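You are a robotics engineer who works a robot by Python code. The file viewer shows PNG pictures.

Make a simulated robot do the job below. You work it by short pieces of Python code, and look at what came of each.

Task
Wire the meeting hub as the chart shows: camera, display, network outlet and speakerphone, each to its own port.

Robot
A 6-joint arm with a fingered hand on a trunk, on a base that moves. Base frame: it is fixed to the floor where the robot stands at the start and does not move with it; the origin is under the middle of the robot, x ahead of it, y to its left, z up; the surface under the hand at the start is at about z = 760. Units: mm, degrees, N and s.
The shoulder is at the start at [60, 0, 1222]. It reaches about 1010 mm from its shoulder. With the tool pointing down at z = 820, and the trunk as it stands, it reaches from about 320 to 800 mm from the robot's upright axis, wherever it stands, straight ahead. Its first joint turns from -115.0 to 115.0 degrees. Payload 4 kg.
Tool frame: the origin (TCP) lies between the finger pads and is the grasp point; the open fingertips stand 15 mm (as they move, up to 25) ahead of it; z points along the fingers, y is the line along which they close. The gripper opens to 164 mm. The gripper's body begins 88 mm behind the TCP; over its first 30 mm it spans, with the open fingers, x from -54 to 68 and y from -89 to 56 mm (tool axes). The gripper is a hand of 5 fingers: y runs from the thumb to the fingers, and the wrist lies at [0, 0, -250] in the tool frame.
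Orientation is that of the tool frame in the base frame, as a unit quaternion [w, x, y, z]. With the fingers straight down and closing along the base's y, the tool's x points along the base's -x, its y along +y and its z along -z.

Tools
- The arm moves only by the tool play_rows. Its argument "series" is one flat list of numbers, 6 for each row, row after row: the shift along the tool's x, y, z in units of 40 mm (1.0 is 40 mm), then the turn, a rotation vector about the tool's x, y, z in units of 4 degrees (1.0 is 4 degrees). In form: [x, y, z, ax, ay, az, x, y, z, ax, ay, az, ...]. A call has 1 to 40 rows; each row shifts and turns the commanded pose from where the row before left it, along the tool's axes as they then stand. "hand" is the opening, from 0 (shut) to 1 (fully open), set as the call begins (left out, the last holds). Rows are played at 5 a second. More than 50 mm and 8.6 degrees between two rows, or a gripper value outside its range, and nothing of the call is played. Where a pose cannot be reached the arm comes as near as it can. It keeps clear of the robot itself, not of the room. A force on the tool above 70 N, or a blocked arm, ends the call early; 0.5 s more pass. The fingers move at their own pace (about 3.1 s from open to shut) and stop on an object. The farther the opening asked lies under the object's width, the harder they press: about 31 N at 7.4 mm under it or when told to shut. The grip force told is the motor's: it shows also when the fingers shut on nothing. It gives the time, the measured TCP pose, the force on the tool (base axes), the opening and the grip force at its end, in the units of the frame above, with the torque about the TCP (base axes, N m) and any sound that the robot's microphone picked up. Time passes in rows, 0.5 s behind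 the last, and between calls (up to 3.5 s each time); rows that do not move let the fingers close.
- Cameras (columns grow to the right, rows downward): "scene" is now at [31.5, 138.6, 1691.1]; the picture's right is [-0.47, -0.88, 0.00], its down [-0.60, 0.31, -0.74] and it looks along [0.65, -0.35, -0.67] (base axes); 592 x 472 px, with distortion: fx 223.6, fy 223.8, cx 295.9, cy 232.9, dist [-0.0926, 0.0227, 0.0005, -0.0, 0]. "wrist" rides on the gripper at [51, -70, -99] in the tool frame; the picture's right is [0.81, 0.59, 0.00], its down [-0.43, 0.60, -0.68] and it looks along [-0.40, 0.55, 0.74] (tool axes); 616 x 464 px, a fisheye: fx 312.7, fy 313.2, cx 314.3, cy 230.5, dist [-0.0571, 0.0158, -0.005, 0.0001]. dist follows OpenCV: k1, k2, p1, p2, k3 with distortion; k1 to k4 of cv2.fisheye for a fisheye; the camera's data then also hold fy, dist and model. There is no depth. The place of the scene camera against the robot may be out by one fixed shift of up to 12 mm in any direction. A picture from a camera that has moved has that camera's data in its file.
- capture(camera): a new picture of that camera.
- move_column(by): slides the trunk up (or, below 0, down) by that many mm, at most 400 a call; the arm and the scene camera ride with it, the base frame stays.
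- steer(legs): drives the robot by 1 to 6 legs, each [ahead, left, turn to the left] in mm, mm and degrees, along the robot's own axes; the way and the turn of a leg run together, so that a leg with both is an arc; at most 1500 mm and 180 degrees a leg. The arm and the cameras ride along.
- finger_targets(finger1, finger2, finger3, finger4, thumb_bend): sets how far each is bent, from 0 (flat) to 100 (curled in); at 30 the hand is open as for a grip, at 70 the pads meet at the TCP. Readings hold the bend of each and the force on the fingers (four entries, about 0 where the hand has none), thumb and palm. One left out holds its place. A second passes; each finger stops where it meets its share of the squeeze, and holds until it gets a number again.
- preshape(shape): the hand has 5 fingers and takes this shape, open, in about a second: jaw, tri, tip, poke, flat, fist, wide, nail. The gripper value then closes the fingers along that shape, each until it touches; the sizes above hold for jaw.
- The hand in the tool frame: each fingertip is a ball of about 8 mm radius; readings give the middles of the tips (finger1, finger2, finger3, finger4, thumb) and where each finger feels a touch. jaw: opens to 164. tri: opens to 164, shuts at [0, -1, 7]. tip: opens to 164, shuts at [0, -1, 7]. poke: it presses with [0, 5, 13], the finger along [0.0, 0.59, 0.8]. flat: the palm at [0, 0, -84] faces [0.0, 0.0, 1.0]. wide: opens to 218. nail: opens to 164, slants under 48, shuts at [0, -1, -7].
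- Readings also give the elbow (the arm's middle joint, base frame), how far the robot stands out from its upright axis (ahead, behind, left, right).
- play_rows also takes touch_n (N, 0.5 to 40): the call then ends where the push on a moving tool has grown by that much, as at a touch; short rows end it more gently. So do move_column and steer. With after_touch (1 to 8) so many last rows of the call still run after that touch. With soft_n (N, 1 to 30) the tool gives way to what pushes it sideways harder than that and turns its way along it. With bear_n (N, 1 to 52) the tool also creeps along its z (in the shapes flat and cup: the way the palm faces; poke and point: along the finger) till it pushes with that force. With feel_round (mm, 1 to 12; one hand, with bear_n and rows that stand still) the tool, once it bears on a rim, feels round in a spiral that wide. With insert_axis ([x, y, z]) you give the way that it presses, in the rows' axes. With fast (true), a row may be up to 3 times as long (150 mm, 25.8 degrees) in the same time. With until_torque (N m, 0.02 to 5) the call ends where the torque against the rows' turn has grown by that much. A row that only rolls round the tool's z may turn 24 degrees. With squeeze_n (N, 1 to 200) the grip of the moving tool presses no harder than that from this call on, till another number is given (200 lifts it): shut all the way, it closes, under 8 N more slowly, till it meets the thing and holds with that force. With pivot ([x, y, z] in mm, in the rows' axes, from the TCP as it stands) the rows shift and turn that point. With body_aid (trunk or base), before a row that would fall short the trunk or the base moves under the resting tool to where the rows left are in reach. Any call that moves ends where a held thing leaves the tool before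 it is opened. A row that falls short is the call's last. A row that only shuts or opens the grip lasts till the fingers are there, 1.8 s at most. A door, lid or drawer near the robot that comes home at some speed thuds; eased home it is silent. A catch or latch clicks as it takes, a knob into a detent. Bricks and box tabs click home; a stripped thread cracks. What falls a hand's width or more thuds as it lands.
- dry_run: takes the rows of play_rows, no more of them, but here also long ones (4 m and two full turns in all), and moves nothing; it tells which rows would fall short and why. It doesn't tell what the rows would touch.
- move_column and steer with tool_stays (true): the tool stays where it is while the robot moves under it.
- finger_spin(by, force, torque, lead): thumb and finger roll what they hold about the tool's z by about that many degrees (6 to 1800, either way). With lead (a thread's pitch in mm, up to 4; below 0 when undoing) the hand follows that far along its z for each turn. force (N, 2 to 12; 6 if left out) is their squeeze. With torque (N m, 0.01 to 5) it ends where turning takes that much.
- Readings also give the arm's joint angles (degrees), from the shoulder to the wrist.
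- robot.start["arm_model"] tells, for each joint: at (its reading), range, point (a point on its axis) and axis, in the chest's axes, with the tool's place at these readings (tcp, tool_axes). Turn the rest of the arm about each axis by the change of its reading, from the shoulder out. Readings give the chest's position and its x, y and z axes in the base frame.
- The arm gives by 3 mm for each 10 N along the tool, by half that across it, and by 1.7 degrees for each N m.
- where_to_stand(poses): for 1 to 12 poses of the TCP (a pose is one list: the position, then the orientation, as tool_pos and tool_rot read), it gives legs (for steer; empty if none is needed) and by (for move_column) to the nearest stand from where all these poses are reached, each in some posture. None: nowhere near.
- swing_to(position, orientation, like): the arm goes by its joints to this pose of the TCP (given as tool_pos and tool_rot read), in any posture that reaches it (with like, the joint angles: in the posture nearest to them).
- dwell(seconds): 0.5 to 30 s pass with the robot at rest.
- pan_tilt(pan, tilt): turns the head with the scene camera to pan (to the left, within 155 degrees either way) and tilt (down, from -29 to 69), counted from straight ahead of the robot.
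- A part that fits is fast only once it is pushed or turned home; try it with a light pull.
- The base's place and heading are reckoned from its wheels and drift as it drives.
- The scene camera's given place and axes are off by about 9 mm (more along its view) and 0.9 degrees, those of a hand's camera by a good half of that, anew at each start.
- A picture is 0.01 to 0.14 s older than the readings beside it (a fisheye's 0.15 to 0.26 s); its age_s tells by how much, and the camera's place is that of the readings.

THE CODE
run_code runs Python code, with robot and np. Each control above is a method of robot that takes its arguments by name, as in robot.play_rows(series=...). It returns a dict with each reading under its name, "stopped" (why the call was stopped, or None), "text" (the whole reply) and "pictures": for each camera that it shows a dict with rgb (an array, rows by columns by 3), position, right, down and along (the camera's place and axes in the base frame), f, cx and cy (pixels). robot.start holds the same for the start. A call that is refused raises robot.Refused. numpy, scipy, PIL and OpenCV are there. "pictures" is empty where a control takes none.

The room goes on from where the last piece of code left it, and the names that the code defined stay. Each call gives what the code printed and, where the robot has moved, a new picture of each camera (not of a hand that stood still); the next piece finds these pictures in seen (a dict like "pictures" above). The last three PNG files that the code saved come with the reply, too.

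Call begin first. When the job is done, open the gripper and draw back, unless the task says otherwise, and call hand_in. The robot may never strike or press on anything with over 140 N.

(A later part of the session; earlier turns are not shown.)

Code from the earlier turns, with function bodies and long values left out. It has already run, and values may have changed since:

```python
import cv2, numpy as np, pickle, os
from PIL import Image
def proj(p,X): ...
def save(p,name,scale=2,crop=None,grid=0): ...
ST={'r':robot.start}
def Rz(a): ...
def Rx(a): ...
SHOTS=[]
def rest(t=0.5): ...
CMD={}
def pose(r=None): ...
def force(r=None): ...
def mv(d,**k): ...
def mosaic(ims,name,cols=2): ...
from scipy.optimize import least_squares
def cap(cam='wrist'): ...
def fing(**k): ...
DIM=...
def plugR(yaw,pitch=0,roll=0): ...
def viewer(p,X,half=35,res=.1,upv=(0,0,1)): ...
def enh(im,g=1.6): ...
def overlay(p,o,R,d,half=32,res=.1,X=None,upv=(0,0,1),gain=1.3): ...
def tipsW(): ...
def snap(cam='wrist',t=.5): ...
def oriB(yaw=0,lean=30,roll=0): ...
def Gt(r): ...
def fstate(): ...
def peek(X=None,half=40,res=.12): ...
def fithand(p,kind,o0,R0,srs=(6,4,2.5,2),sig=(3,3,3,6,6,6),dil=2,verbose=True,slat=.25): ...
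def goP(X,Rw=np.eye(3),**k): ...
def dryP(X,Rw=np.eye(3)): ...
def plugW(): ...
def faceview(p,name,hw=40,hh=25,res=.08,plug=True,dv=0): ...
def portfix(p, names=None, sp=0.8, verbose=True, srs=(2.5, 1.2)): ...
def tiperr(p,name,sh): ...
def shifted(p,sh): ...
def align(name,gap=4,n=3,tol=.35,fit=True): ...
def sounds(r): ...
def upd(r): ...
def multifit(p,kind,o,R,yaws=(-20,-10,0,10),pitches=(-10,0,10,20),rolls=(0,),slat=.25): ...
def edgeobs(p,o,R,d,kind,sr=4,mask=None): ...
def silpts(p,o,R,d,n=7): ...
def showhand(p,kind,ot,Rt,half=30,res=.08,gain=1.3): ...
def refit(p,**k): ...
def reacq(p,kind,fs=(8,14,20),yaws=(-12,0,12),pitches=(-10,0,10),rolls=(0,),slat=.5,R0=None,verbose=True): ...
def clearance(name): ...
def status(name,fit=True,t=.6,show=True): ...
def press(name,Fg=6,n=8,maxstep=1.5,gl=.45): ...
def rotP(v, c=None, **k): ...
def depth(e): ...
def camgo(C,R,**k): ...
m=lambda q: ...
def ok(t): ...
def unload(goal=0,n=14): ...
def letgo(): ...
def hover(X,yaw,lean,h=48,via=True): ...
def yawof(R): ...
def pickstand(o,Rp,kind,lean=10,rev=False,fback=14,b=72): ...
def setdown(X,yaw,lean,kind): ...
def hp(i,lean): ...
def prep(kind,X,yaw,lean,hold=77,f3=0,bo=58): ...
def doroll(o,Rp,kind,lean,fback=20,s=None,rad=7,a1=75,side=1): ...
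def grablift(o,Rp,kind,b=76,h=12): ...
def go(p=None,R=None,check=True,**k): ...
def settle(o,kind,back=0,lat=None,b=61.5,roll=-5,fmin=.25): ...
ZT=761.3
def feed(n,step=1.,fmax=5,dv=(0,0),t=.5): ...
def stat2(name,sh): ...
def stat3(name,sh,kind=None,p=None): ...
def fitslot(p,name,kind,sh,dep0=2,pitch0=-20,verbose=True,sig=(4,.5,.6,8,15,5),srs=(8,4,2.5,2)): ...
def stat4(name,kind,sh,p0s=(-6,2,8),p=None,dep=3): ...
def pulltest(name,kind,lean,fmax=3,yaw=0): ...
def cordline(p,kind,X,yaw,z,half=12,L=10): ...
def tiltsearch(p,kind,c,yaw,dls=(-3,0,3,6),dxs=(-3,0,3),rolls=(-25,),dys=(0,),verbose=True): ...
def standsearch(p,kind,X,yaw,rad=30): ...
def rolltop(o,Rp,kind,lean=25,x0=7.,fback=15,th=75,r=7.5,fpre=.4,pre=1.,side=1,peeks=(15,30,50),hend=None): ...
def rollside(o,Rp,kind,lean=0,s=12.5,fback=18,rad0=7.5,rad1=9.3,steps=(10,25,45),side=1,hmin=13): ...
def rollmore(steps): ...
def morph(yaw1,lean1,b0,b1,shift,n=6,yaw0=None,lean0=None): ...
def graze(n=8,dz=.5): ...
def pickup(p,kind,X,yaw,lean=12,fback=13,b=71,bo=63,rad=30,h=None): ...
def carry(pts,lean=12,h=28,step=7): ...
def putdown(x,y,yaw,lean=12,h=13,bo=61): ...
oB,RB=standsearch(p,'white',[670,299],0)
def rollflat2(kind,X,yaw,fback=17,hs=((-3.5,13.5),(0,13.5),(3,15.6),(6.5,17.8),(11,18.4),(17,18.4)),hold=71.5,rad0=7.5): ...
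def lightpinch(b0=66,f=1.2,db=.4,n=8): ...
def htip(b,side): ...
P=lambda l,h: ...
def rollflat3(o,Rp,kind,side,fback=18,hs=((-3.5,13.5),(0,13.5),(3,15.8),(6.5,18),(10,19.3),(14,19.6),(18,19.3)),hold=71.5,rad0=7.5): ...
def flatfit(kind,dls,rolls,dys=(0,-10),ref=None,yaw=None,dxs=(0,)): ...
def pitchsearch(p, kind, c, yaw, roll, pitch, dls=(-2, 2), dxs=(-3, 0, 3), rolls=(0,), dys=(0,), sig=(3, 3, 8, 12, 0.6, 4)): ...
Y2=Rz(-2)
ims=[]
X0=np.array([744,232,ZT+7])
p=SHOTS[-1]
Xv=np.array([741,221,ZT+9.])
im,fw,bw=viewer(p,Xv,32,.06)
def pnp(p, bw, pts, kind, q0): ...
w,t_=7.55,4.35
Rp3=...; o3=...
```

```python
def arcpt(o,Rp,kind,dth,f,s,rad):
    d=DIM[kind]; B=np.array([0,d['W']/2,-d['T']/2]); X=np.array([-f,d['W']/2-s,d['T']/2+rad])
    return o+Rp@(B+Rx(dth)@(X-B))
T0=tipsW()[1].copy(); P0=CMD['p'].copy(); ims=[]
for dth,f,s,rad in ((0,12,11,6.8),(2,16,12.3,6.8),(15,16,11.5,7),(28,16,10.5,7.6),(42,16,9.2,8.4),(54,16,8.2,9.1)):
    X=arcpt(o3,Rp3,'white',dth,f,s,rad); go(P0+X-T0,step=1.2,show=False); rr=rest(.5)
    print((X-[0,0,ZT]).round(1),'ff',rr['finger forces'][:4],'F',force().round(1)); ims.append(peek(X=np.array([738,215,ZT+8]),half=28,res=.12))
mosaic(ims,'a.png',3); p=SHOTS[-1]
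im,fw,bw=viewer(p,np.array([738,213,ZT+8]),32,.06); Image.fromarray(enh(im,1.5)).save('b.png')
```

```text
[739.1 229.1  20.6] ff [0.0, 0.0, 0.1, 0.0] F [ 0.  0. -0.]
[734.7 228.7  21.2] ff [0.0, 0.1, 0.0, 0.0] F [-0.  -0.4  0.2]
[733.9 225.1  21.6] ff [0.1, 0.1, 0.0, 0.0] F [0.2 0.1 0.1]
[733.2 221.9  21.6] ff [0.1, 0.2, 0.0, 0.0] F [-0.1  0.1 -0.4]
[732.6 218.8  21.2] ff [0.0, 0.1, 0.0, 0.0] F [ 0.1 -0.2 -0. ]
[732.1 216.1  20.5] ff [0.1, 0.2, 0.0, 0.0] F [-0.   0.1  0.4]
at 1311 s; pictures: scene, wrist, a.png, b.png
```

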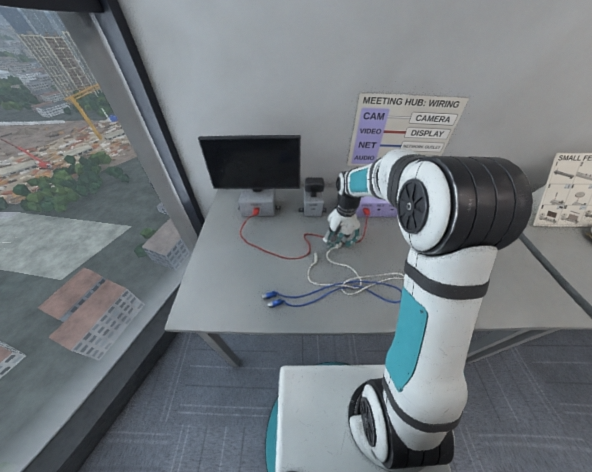

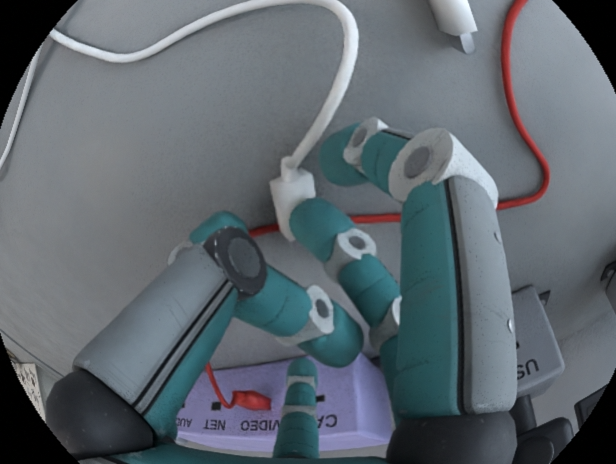

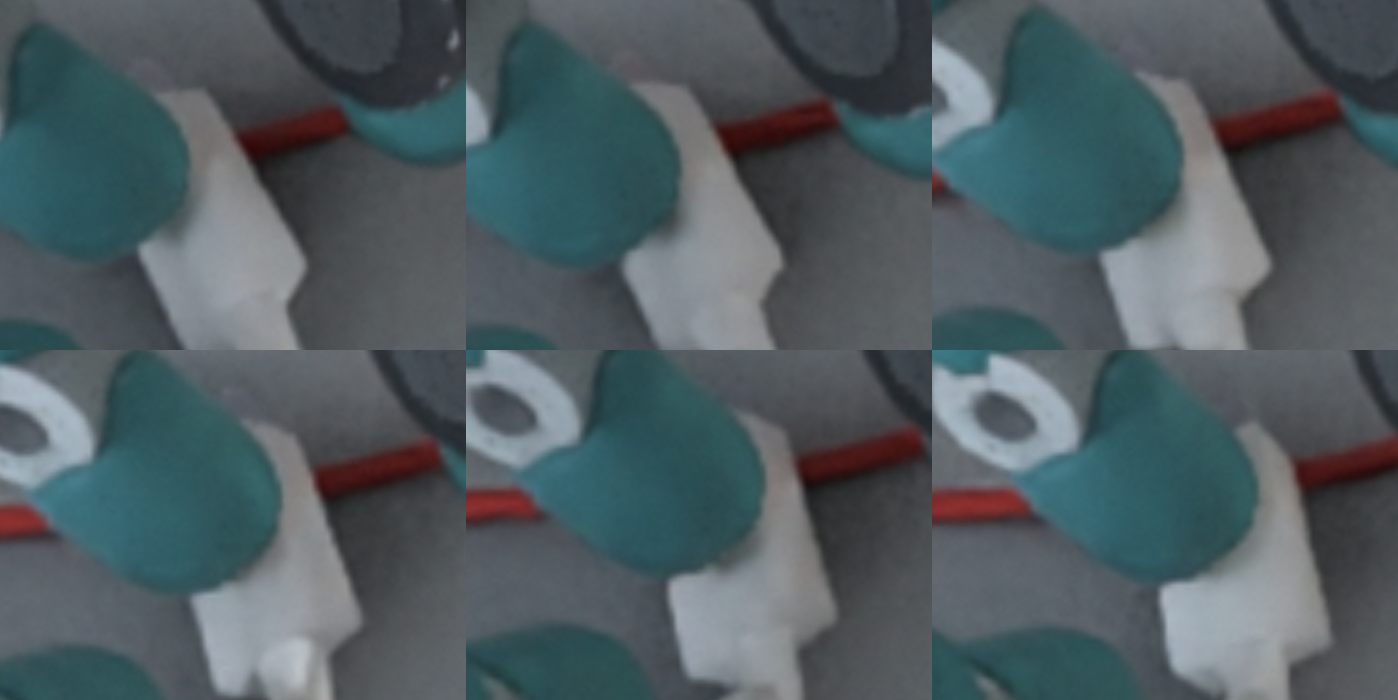

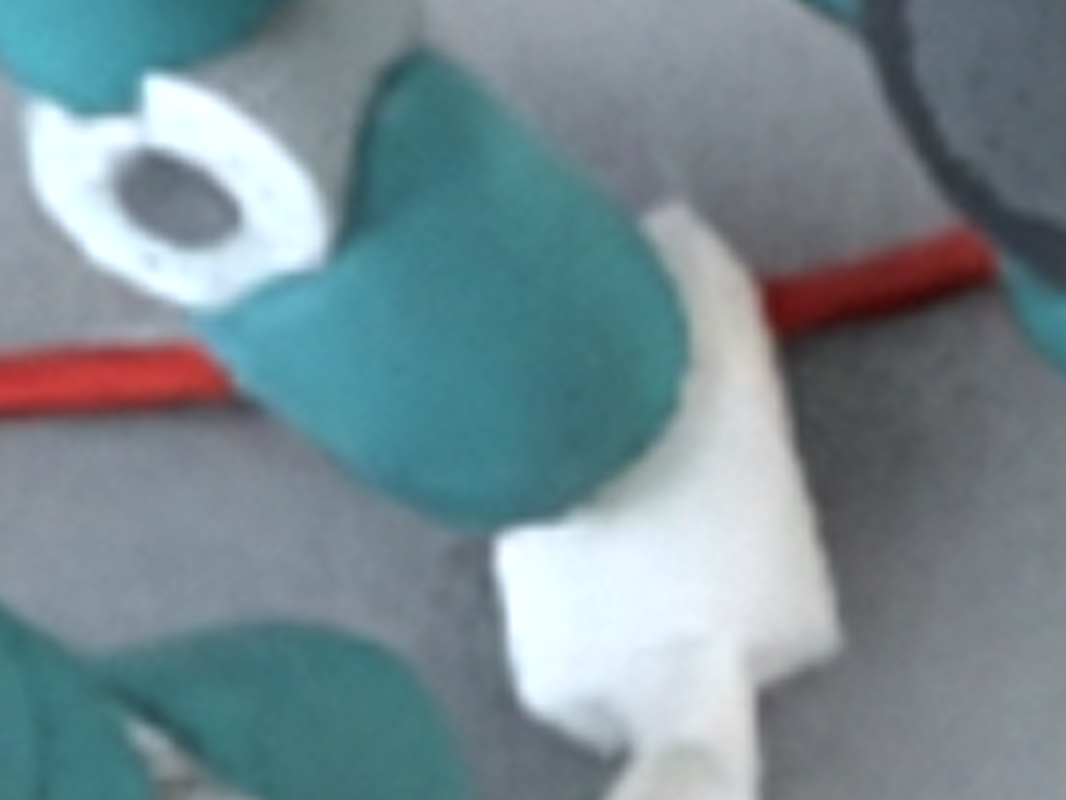

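```python
o3,Rp3=pnp(p,bw,[((-28,w,t_),(518,705)),((-28,w,-t_),(612,755)),((-28,-w,-t_),(843,650)),((0,-w,-t_),(755,275)),((0,-w,t_),(678,200))],'white',[748,208,-25,-35,ZT,9])
print(' tips in plug frame',((tipsW()[[0,1,3]]-o3)@Rz(yawof(Rp3))).round(1).tolist(), ((tipsW()[1]-o3)@Rp3).round(1))
Image.fromarray(overlay(p,o3,Rp3,DIM['white'],32,.08)).save('a.png')
print([(v,cordline(p,'red',[742,v],90,ZT+2,half=15,L=1)[2]) for v in (185,190,240,250)])
```

```text
q [742.7 204.6 -22.7 -36.3 761.2   1.7] res [-0.6  0.4 -0.1 -0.3  0.6 -0.7  0.1  0.6  0.   0.1]
 tips in plug frame [[-39.2, 21.1, 8.5], [-13.7, 5.5, 10.3], [-8.8, -28.8, 8.6]] [-13.4  -1.9  11.8]
[(185, (np.float64(1.8), np.float64(5.2))), (190, (np.float64(0.9), np.float64(4.7))), (240, (np.float64(-14.3), np.float64(1.6))), (250, (np.float64(-7.5), np.float64(15.1)))]
at 1311 s; pictures: a.png
```

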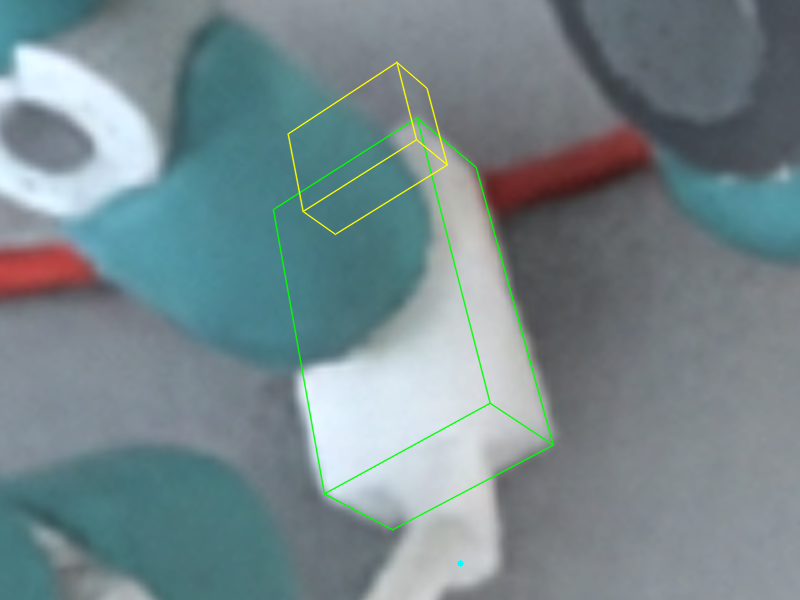

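```python
T0=tipsW()[1].copy(); P0=CMD['p'].copy(); ims=[]
for dth,f,s,rad in ((10,13.4,9.3,7.4),(22,13,8.8,7.6),(33,12.5,8,8.2)):
    X=arcpt(o3,Rp3,'white',dth,f,s,rad)+[0,0,.6*dth/33]; go(P0+X-T0,step=1.2,show=False); rr=rest(.5)
    print((X-[0,0,ZT]).round(1),'ff',rr['finger forces'][:4],'F',force().round(1)); ims.append(peek(X=np.array([730,205,ZT+6]),half=28,res=.12))
mosaic(ims,'a.png',3); p=SHOTS[-1]
im,fw,bw=viewer(p,np.array([730,205,ZT+6]),32,.06); Image.fromarray(enh(im,1.5)).save('b.png')
```

```text
[730.9 212.1  19.1] ff [0.0, 0.1, 0.0, 0.0] F [ 0.2 -0.1 -0.1]
[730.  208.9  18.7] ff [0.0, 0.1, 0.0, 0.1] F [-0.1  0.3 -0.2]
[729.5 206.3  18.3] ff [0.0, 0.1, 0.0, 0.0] F [0.  0.2 0.2]
at 1315 s; pictures: scene, wrist, a.png, b.png
```

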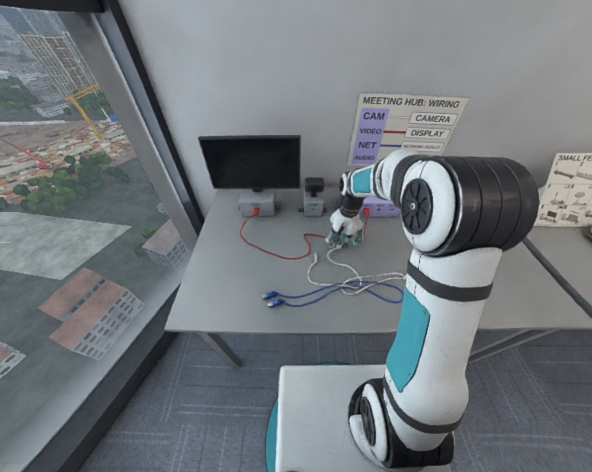

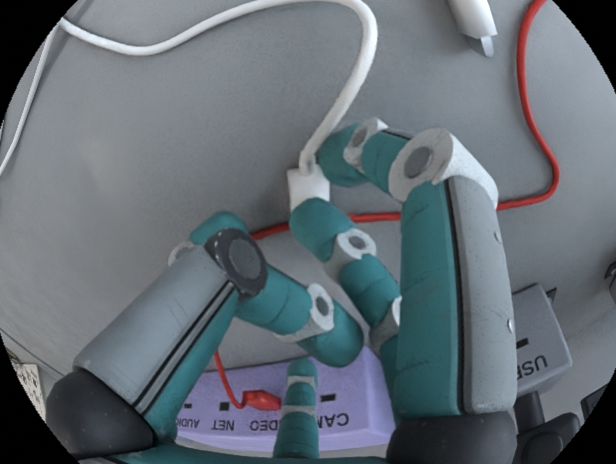

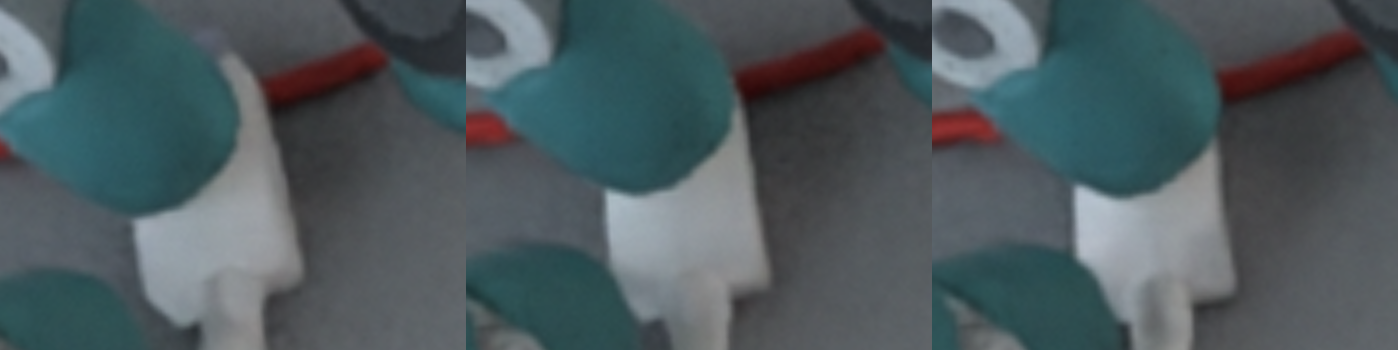

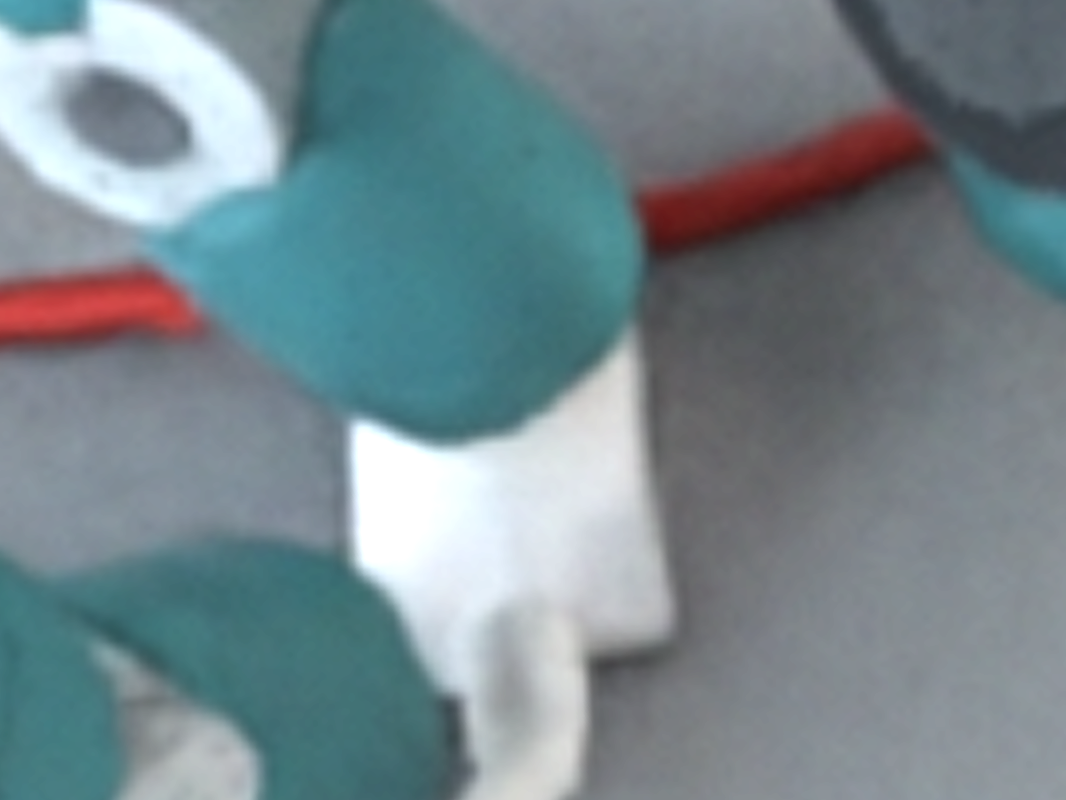

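```python
o4,Rp4=pitchsearch(p,'white',[739,200],-30,-12,3,dls=(-2,2),dxs=(-2,2),rolls=(0,),dys=(0,),sig=(3,3,6,8,.6,2))
print(' tips in plug frame',((tipsW()[1]-o4)@Rp4).round(1))
im0=overlay(p,o4,Rp4,DIM['white'],28,.08)
fing(finger1=60,finger4=60)
Y4=Rz(-30)
morph(-30,25,71.5,77,Y4@[-2,-3.5,.3],n=8)
p=cap(); o5,Rp5=pitchsearch(p,'white',o4,-30,-8,3,dls=(-4,-1),dxs=(-3,0),rolls=(0,),dys=(0,-6),sig=(3,3,6,8,.6,2))
print(' tips in plug frame',((tipsW()[[0,1,3]]-o5)@Rz(yawof(Rp5))).round(1).tolist())
mosaic([im0,overlay(p,o5,Rp5,DIM['white'],28,.08)],'a.png')
```

```text
front [741.  202.3] yaw,roll,table,pitch [-25.7 -21.6 761.4   3. ] n 21 front rel. grasp [ 18.9  10.3 -10.2]
 tips in plug frame [-12.2  -5.4  11.5]
1 ff [0.1, 0.0, 0.0, 0.0] F [ 0.  -0.2  0.3] h [16.  20.5 18.4]
2 ff [0.1, 0.1, 0.0, 0.0] F [ 0.1 -0.1  0.7] h [13.3 18.7 16.2]
3 ff [0.0, 0.2, 0.0, 0.0] F [-0.3 -0.  -0.1] h [13.3 20.  16.3]
4 ff [0.0, 0.0, 0.0, 0.0] F [-0.  -0.1 -0.2] h [10.6 20.7 13.8]
5 ff [0.1, 0.1, 0.0, 0.0] F [-0.2  0.2 -0.1] h [10.2 20.7 13.2]
6 ff [0.0, 0.1, 0.1, 0.0] F [-0.4  0.1  0.2] h [ 9.3 20.1 12. ]
7 ff [0.0, 0.1, 0.1, 0.0] F [-0.2 -0.1  0.1] h [ 8.2 19.  10.3]
8 ff [0.0, 0.0, 0.0, 0.0] F [ 0.  -0.3  0.3] h [ 7.3 19.4  8.6]
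front [737.9 207.4] yaw,roll,table,pitch [-25.8 -10.9 761.1   1.7] n 11 front rel. grasp [ 6.6  4.4 -3. ]
 tips in plug frame [[-8.0, 23.3, 0.9], [-8.7, -5.6, 13.0], [-12.2, -30.8, 2.2]]
at 1335 s; pictures: scene, wrist, a.png
```

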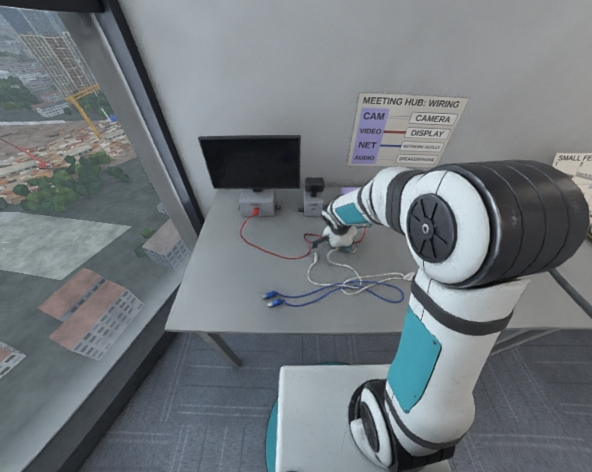

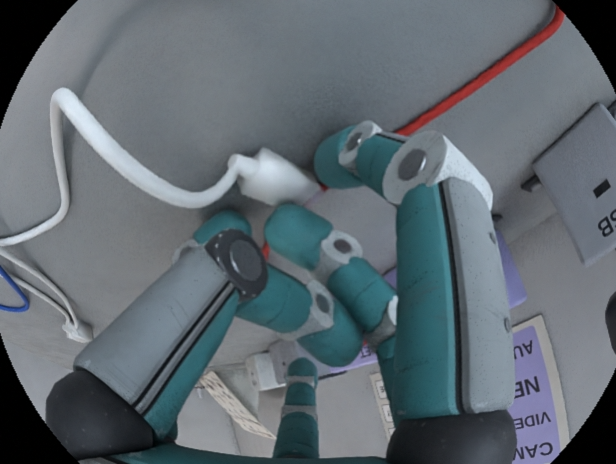

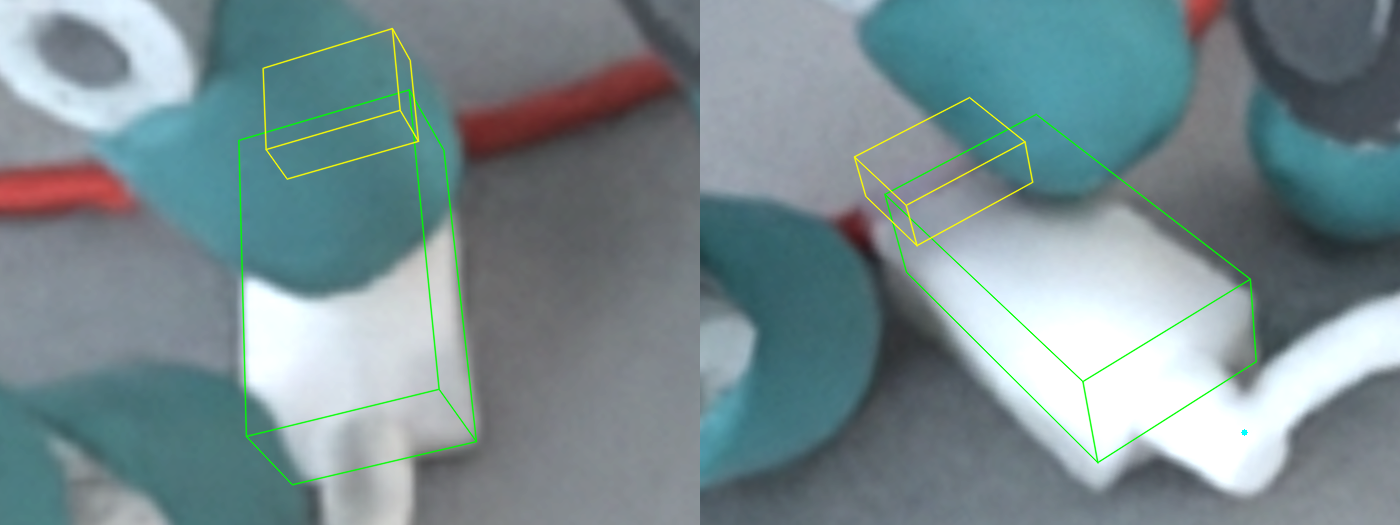

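```python
morph(-25,25,77,77,Rz(-25)@[-7,3.5,-.3],n=3)
p=cap(); Xv=p['tp']+p['tR']@Gt(17)+[0,0,-2]
im,fw,bw=viewer(p,Xv,30,.06); Image.fromarray(enh(im,1.2)).save('b.png')
```

```text
1 ff [0.0, 0.1, 0.0, 0.0] F [ 0.1 -0.   0.2] h [ 8.6 20.5  9.7]
2 ff [0.1, 0.1, 0.1, 0.0] F [-0.1 -0.1  0.1] h [ 8.4 20.3  9.5]
3 ff [0.0, 0.1, 0.0, 0.0] F [-0.4  0.1  0.4] h [ 9.1 21.3 10.6]
at 1338 s; pictures: scene, wrist, b.png
```

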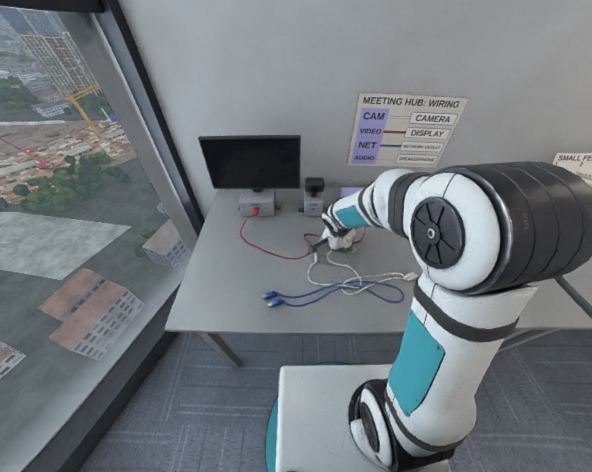

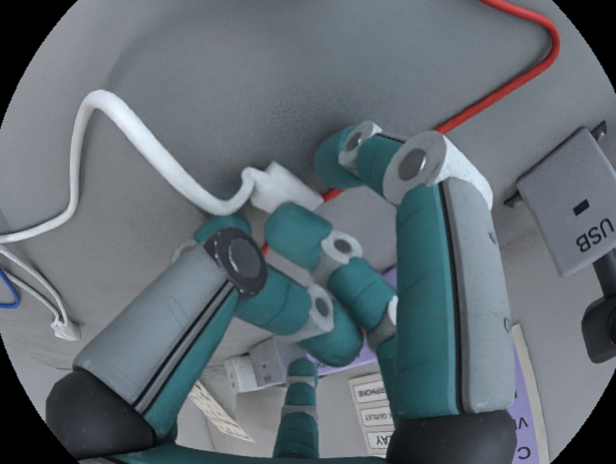

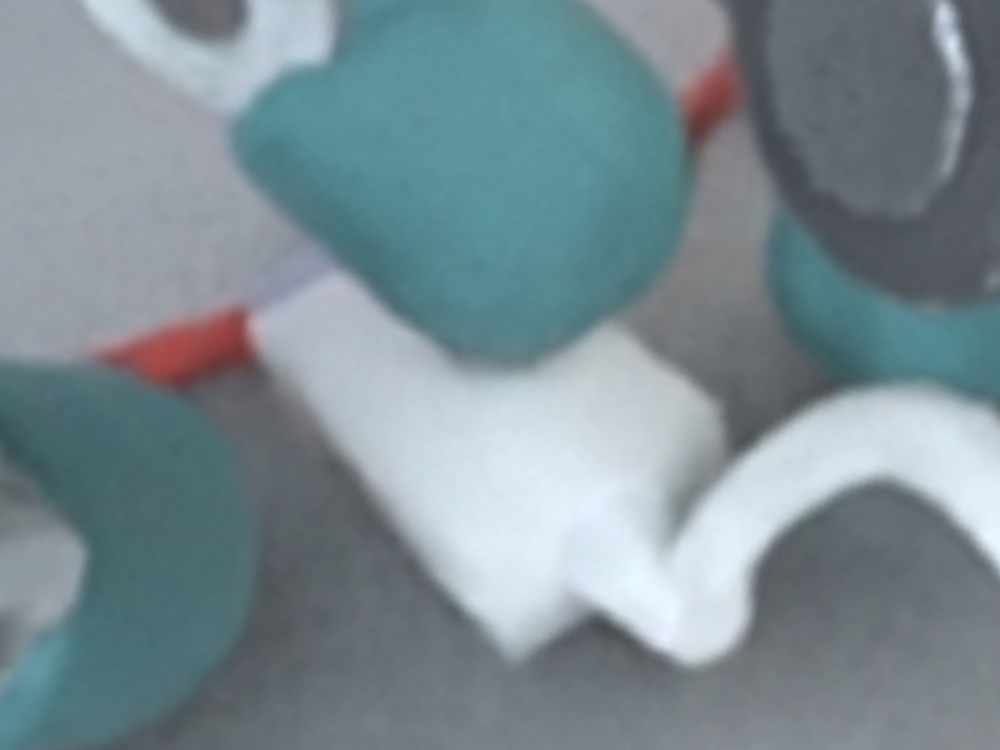

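```python
o5,Rp5=pnp(p,bw,[((-28,w,-t_),(513,663)),((-28,-w,t_),(720,403)),((0,w,t_),(248,318))],'white',[735,207,-25,-15,ZT,3])
G=p['tp']+p['tR']@Gt(17); print('grasp centre in plug frame',((G-o5)@Rz(yawof(Rp5))).round(1))
fing(finger1=64.5,finger4=64.5); rest(.5)
for i in range(10):
    mv([0,0,-.5],step=1,show=False); r=rest(.5); print(i,r['finger forces'][:4],force().round(1),(tipsW()[[0,1,3],2]-ZT).round(1))
    if force()[2]>2.2: break
p=cap(); im,fw,bw=viewer(p,Xv,30,.06); Image.fromarray(enh(im,1.2)).save('b.png')
```

```text
q [736.9 210.2 -23.  -13.6 762.3   0.6] res [-0.8  0.9  0.6 -1.3  0.1  0.2]
grasp centre in plug frame [-13.5  -1.6   3.9]
0 [0.1, 0.2, 0.1, 0.1] [-0.1 -0.3 -0.2] [11.2 21.3 11.4]
1 [0.1, 0.1, 0.0, 0.2] [ 0.1 -0.5  0.3] [ 8.7 18.7  8.9]
2 [1.1, 0.2, 0.0, 0.3] [0.  0.4 2. ] [ 8.8 18.2  8.3]
3 [1.1, 0.1, 0.0, 0.0] [-1.  -0.5  3.2] [ 8.1 18.1  8.9]
at 1344 s; pictures: scene, wrist, b.png
```

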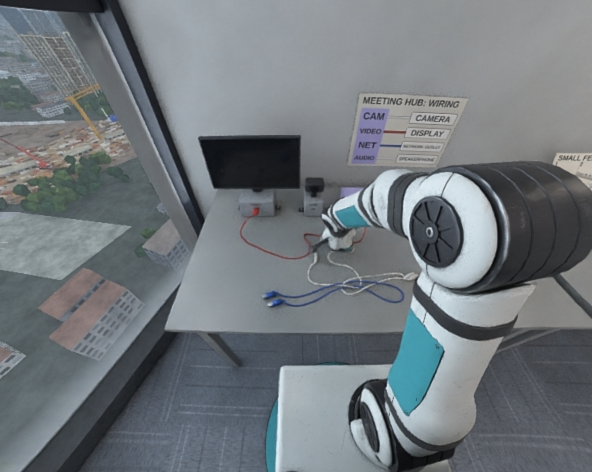

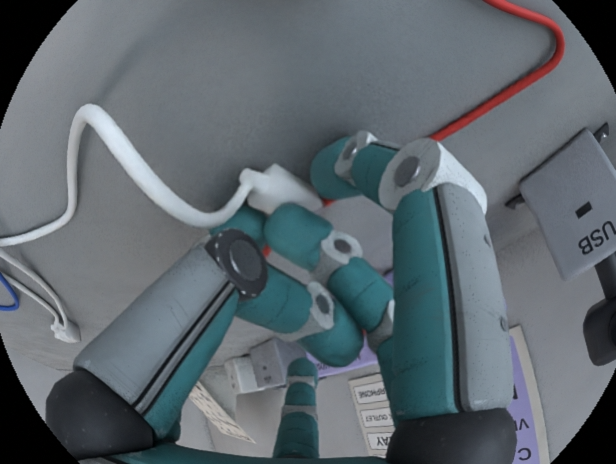

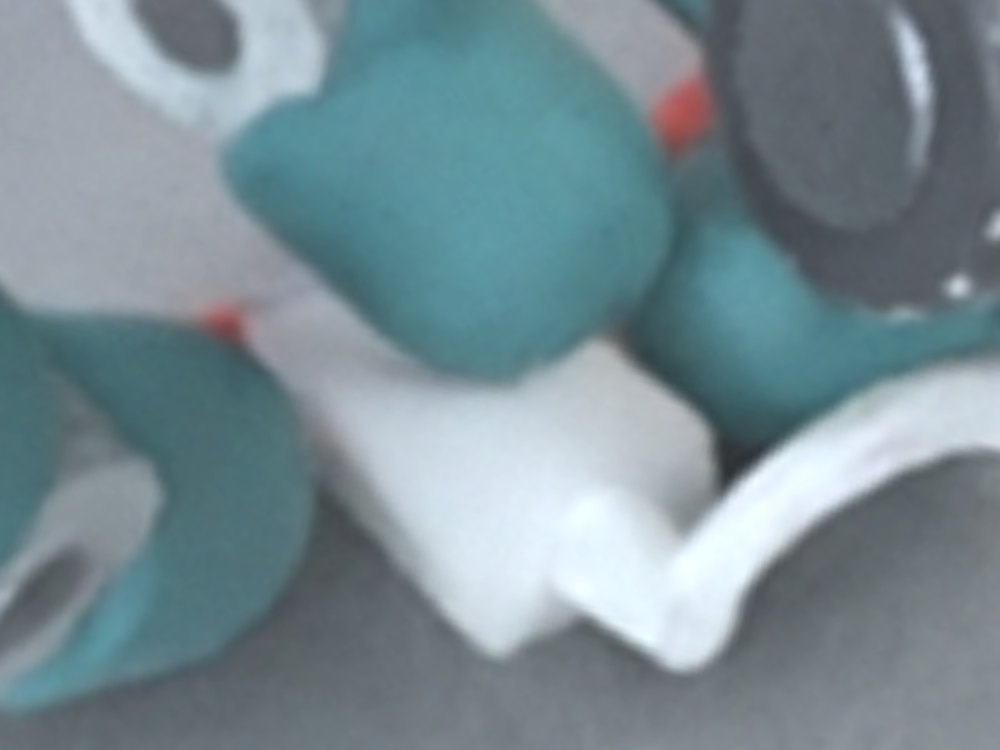

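```python
mv([0,0,-.0+.6],step=1,show=False); rest(.5); print(force().round(1))
bl=lightpinch(b0=67,f=2.5,db=.6,n=4)
ims=[enh(viewer(cap(),Xv,26,.1)[0],1.2)]
for dz in (1.2,1.5,3):
    mv([0,0,dz],step=.6,show=False); rest(.5); fstate(); print(force().round(1)); ims.append(enh(viewer(cap(),Xv,26,.1)[0],1.2))
mosaic(ims,'a.png')
```

```text
t 1345.7 pos [726.6 212.  778.1] dcmd [0. 0. 0.] [0. 0. 0.] F [0.9 0.2 2.1] w 45.8 J [ -9  13   0 124 -34  26  63] STOP: stopped in row 1: the held thing left the tool; the commanded pose is now the measured one []
[ 0.1 -0.1  1.2]
67 [1.1, 1.1, 0.0, 2.0] sep 29.7 z [6.7 8.6] F [0.  0.2 1.1] [[8.2, -4.6, 8.2], [-3.6, -6.7, 5.2], [-10.0, -3.6, 10.4]]
67.6 [3.8, 0.0, 0.0, 4.6] sep 28.2 z [7.2 6.1] F [-0.5  0.3  0.7] [[6.6, -4.6, 9.2], [-8.5, -4.9, 8.4]]
tips [12.7 -3.7  7.2] [-15.4  -6.3   6.1] sep 28.2 bend [67.0, 77.0, 1.0, 66.0, 99.0] ff [3.8, 0.1, 0.0, 4.0, 0.1, 0.0] touch [[7.3, -5.3, 9.2], None, None, [-9.4, -4.9, 8.6], None]
[0.3 0.2 0.4]
tips [12.7 -3.7  7.2] [-15.4  -6.3   6.1] sep 28.2 bend [67.0, 77.0, 1.0, 66.0, 100.0] ff [3.2, 0.0, 0.1, 3.9, 0.0, 0.0] touch [[8.7, -4.1, 9.2], None, None, [-8.0, -5.4, 7.8], None]
[-0.4  0.2 -0.3]
tips [12.7 -3.7  7.2] [-15.4  -6.3   6.1] sep 28.2 bend [67.0, 77.0, 1.0, 66.0, 99.0] ff [3.1, 0.1, 0.0, 3.9, 0.0, 0.1] touch [[7.8, -4.6, 9.0], None, None, [-9.1, -5.2, 7.7], None]
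[ 0.3  0.2 -0. ]
at 1355 s; pictures: scene, wrist, a.png
```

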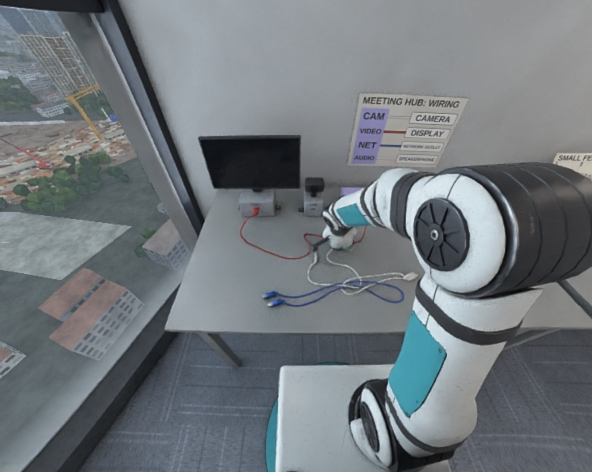

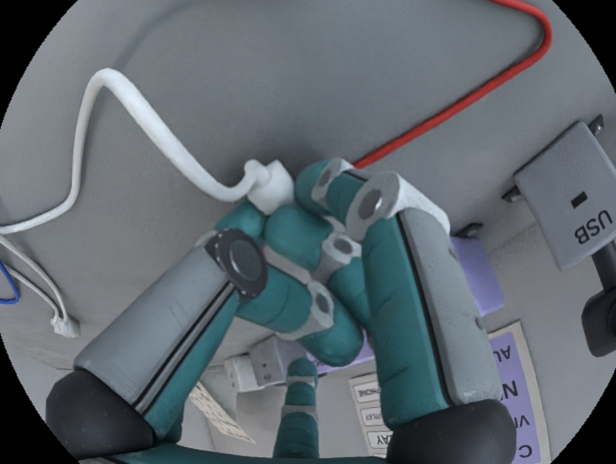

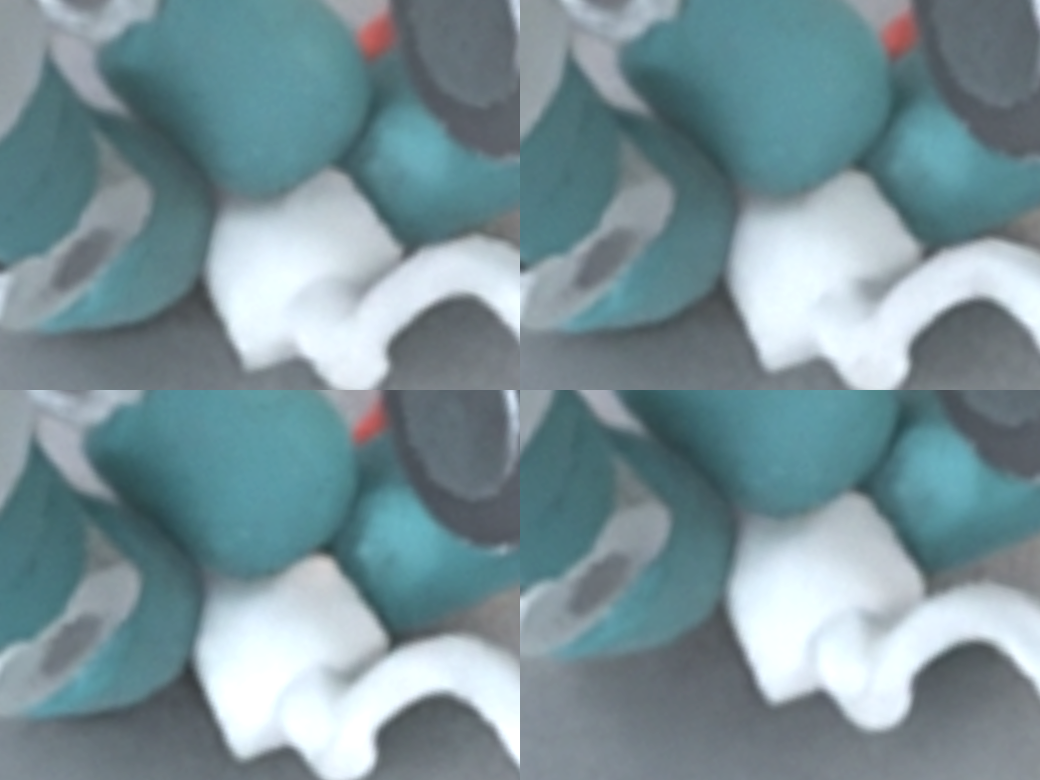

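```python
print(ST['r'].keys()); fstate(); print(pose(), force()); print(tipsW()-[0,0,ZT])
p=cap(); ps=cap('scene')
T=tipsW(); c=(T[0]+T[3])/2
im,fw,bw=viewer(p,c+[0,0,-4],40,.1)
mosaic([enh(im,1.2)],'a.png',1); save(p,'b.png',2); save(ps,'c.png',2)
```

```text
dict_keys(['stopped', 'text', 'time_s', 'tool_pos', 'tool_rot', 'ft_force', 'mean force', 'wrist_torque', 'grip_width', 'gripper_force', 'shape', 'bend', 'finger forces', 'fingertips', 'touch', 'joint angles', 'elbow', 'trunk travel left (down, up)', 'robot x, y, heading', 'stands out', 'chest position', 'chest axes', 'head pan, tilt', 'pictures'])
tips [12.7 -3.7  7.2] [-15.4  -6.3   6.1] sep 28.2 bend [67.0, 77.0, 1.0, 66.0, 99.0] ff [3.1, 0.1, 0.0, 3.9, 0.0, 0.1] touch [[7.8, -4.6, 9.0], None, None, [-9.1, -5.2, 7.7], None]
(array([726.62, 211.85, 786.7 ]), array([[ 0.43,  0.82,  0.38],
       [ 0.9 , -0.39, -0.18],
       [-0.  ,  0.42, -0.91]])) [ 0.3   0.24 -0.04]
[[731.73 223.48  17.31]
 [721.77 212.36  26.8 ]
 [771.44 114.25  75.57]
 [717.2  199.26  17.22]
 [734.75 208.14  74.03]]
at 1355 s; pictures: a.png, b.png, c.png
```

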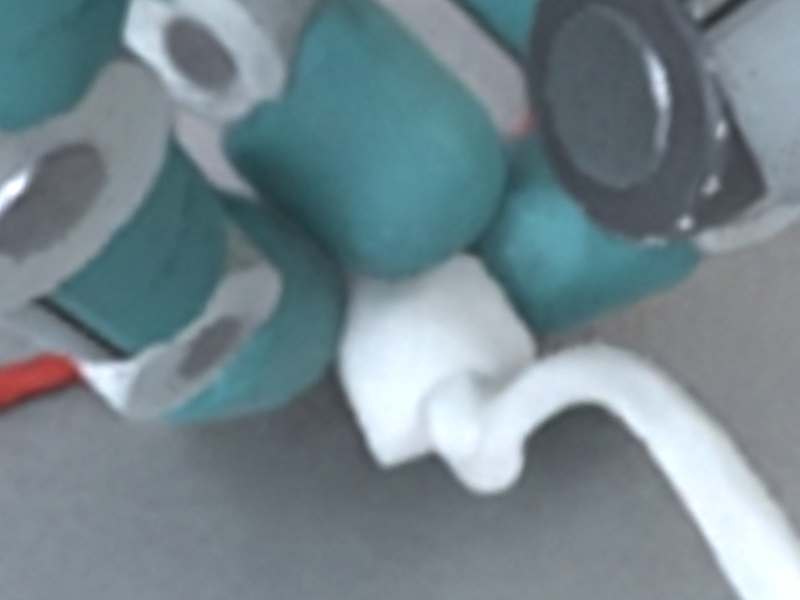

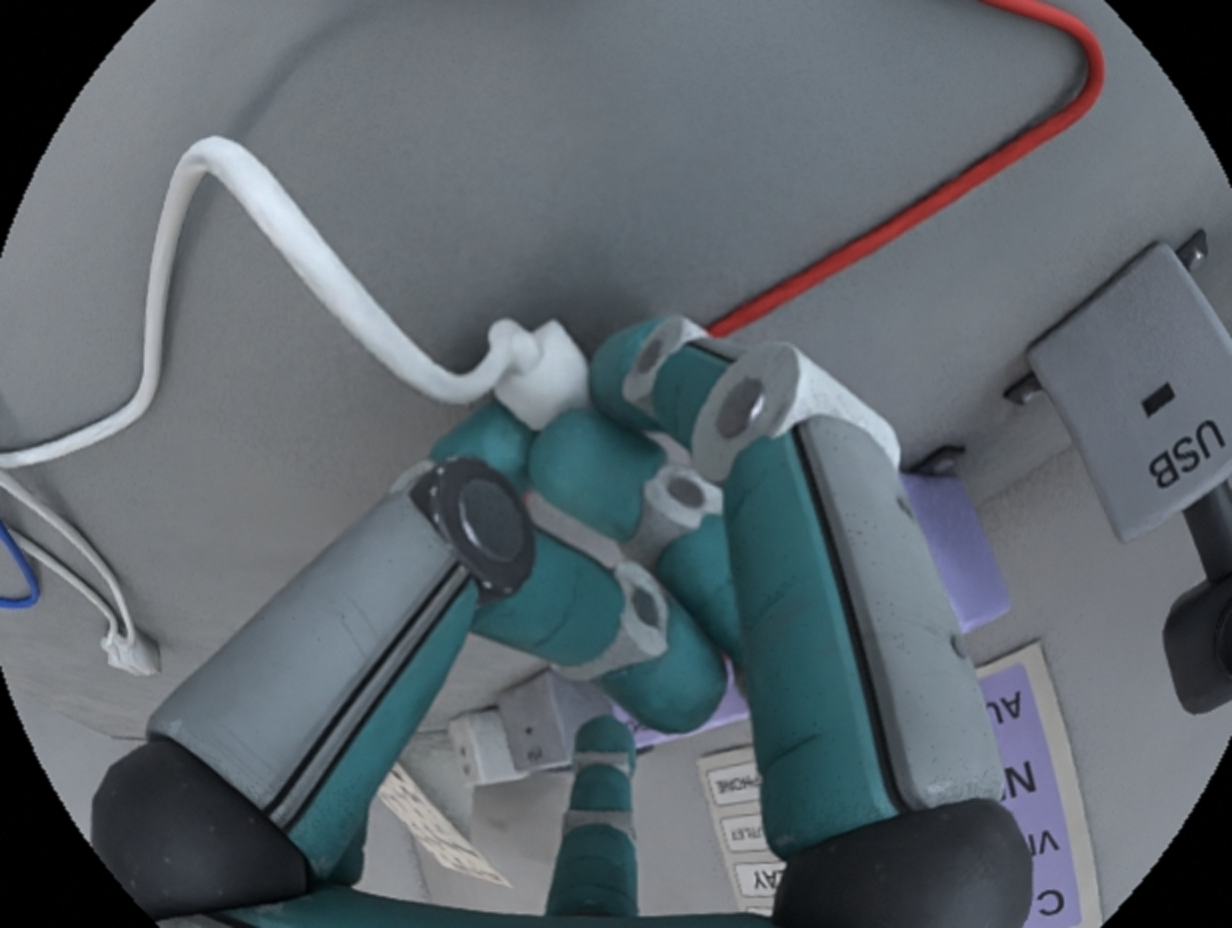

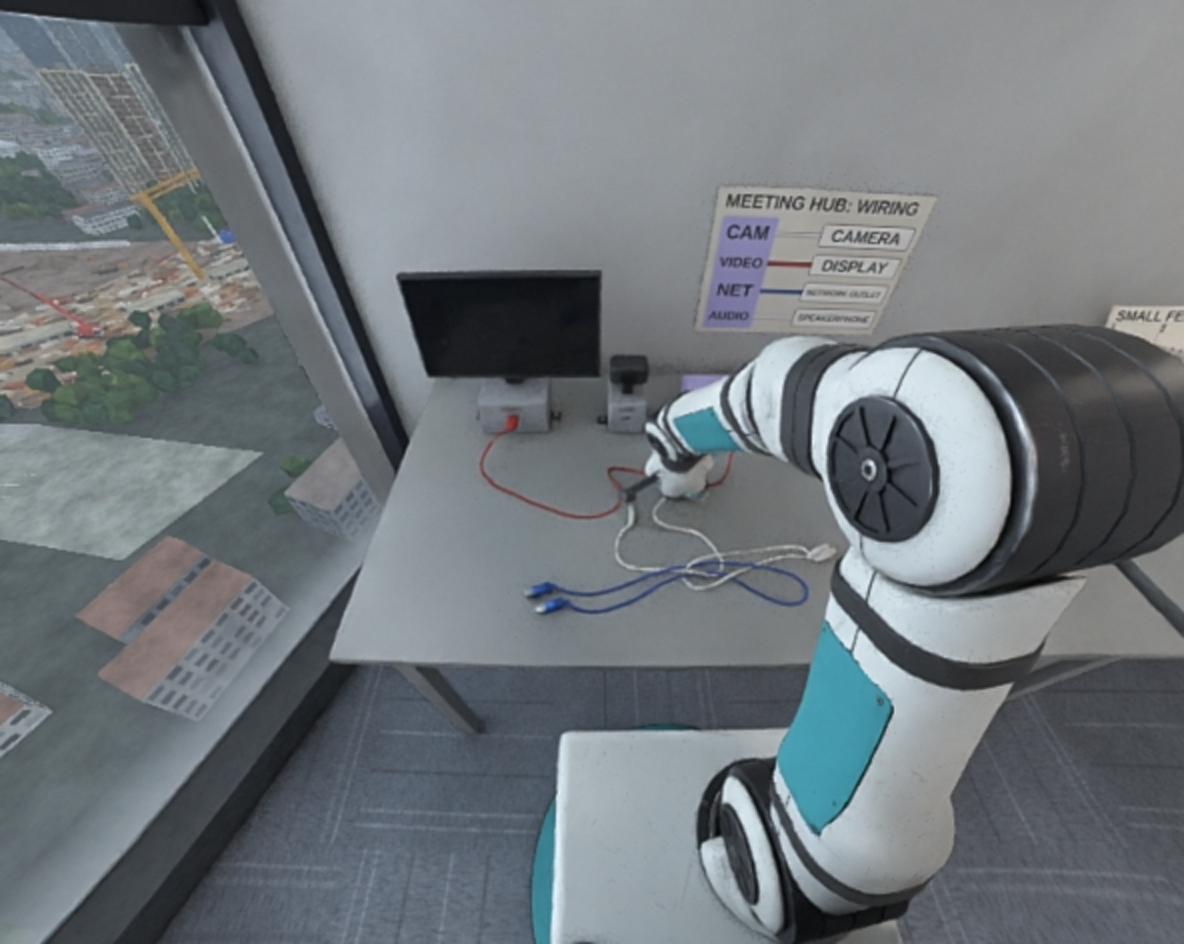

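```python
def ctr():
    T=tipsW(); return (T[0]+T[3])/2
def goC(X,R,**k):
    t=np.array(ST['r']['fingertips']); k.setdefault('show',False)
    return go(np.array(X,float)-R@((t[0]+t[3])/2),R,**k)
mv([0,0,24],step=3,show=False); rest(.5); fstate()
goC([700,260,ZT+42],oriB(-10,25),step=4,astep=2); p=snap(); fstate()
im,fw,bw=viewer(p,ctr()+[0,0,-4],30,.08)
im2=overlay(p,oB,RB,DIM['white'],40,.107)
mosaic([enh(im,1.2),im2],'a.png',2); save(p,'b.png',2)
```

```text
tips [12.7 -3.7  7.2] [-15.4  -6.3   6.1] sep 28.2 bend [67.0, 77.0, 1.0, 66.0, 98.0] ff [3.2, 0.0, 0.1, 3.9, 0.1, 0.0] touch [[8.4, -4.5, 9.1], None, None, [-9.5, -5.2, 8.6], None]
t 1359.5 pos [711.3 243.4 810.5] dcmd [0. 0. 0.] [0. 0. 0.] F [0.2 0.7 0.7] w 43.0 J [-12   7   0 126 -26  26  48] STOP: stopped in row 11: the held thing left the tool; the commanded pose is now the measured one []
tips [13.9 -4.4  6.2] [-14.3  -5.1   7.3] sep 28.2 bend [67.0, 77.0, 1.0, 66.0, 100.0] ff [0.1, 0.0, 0.0, 0.0, 0.1, 0.0] touch None
at 1361 s; pictures: scene, wrist, a.png, b.png
```

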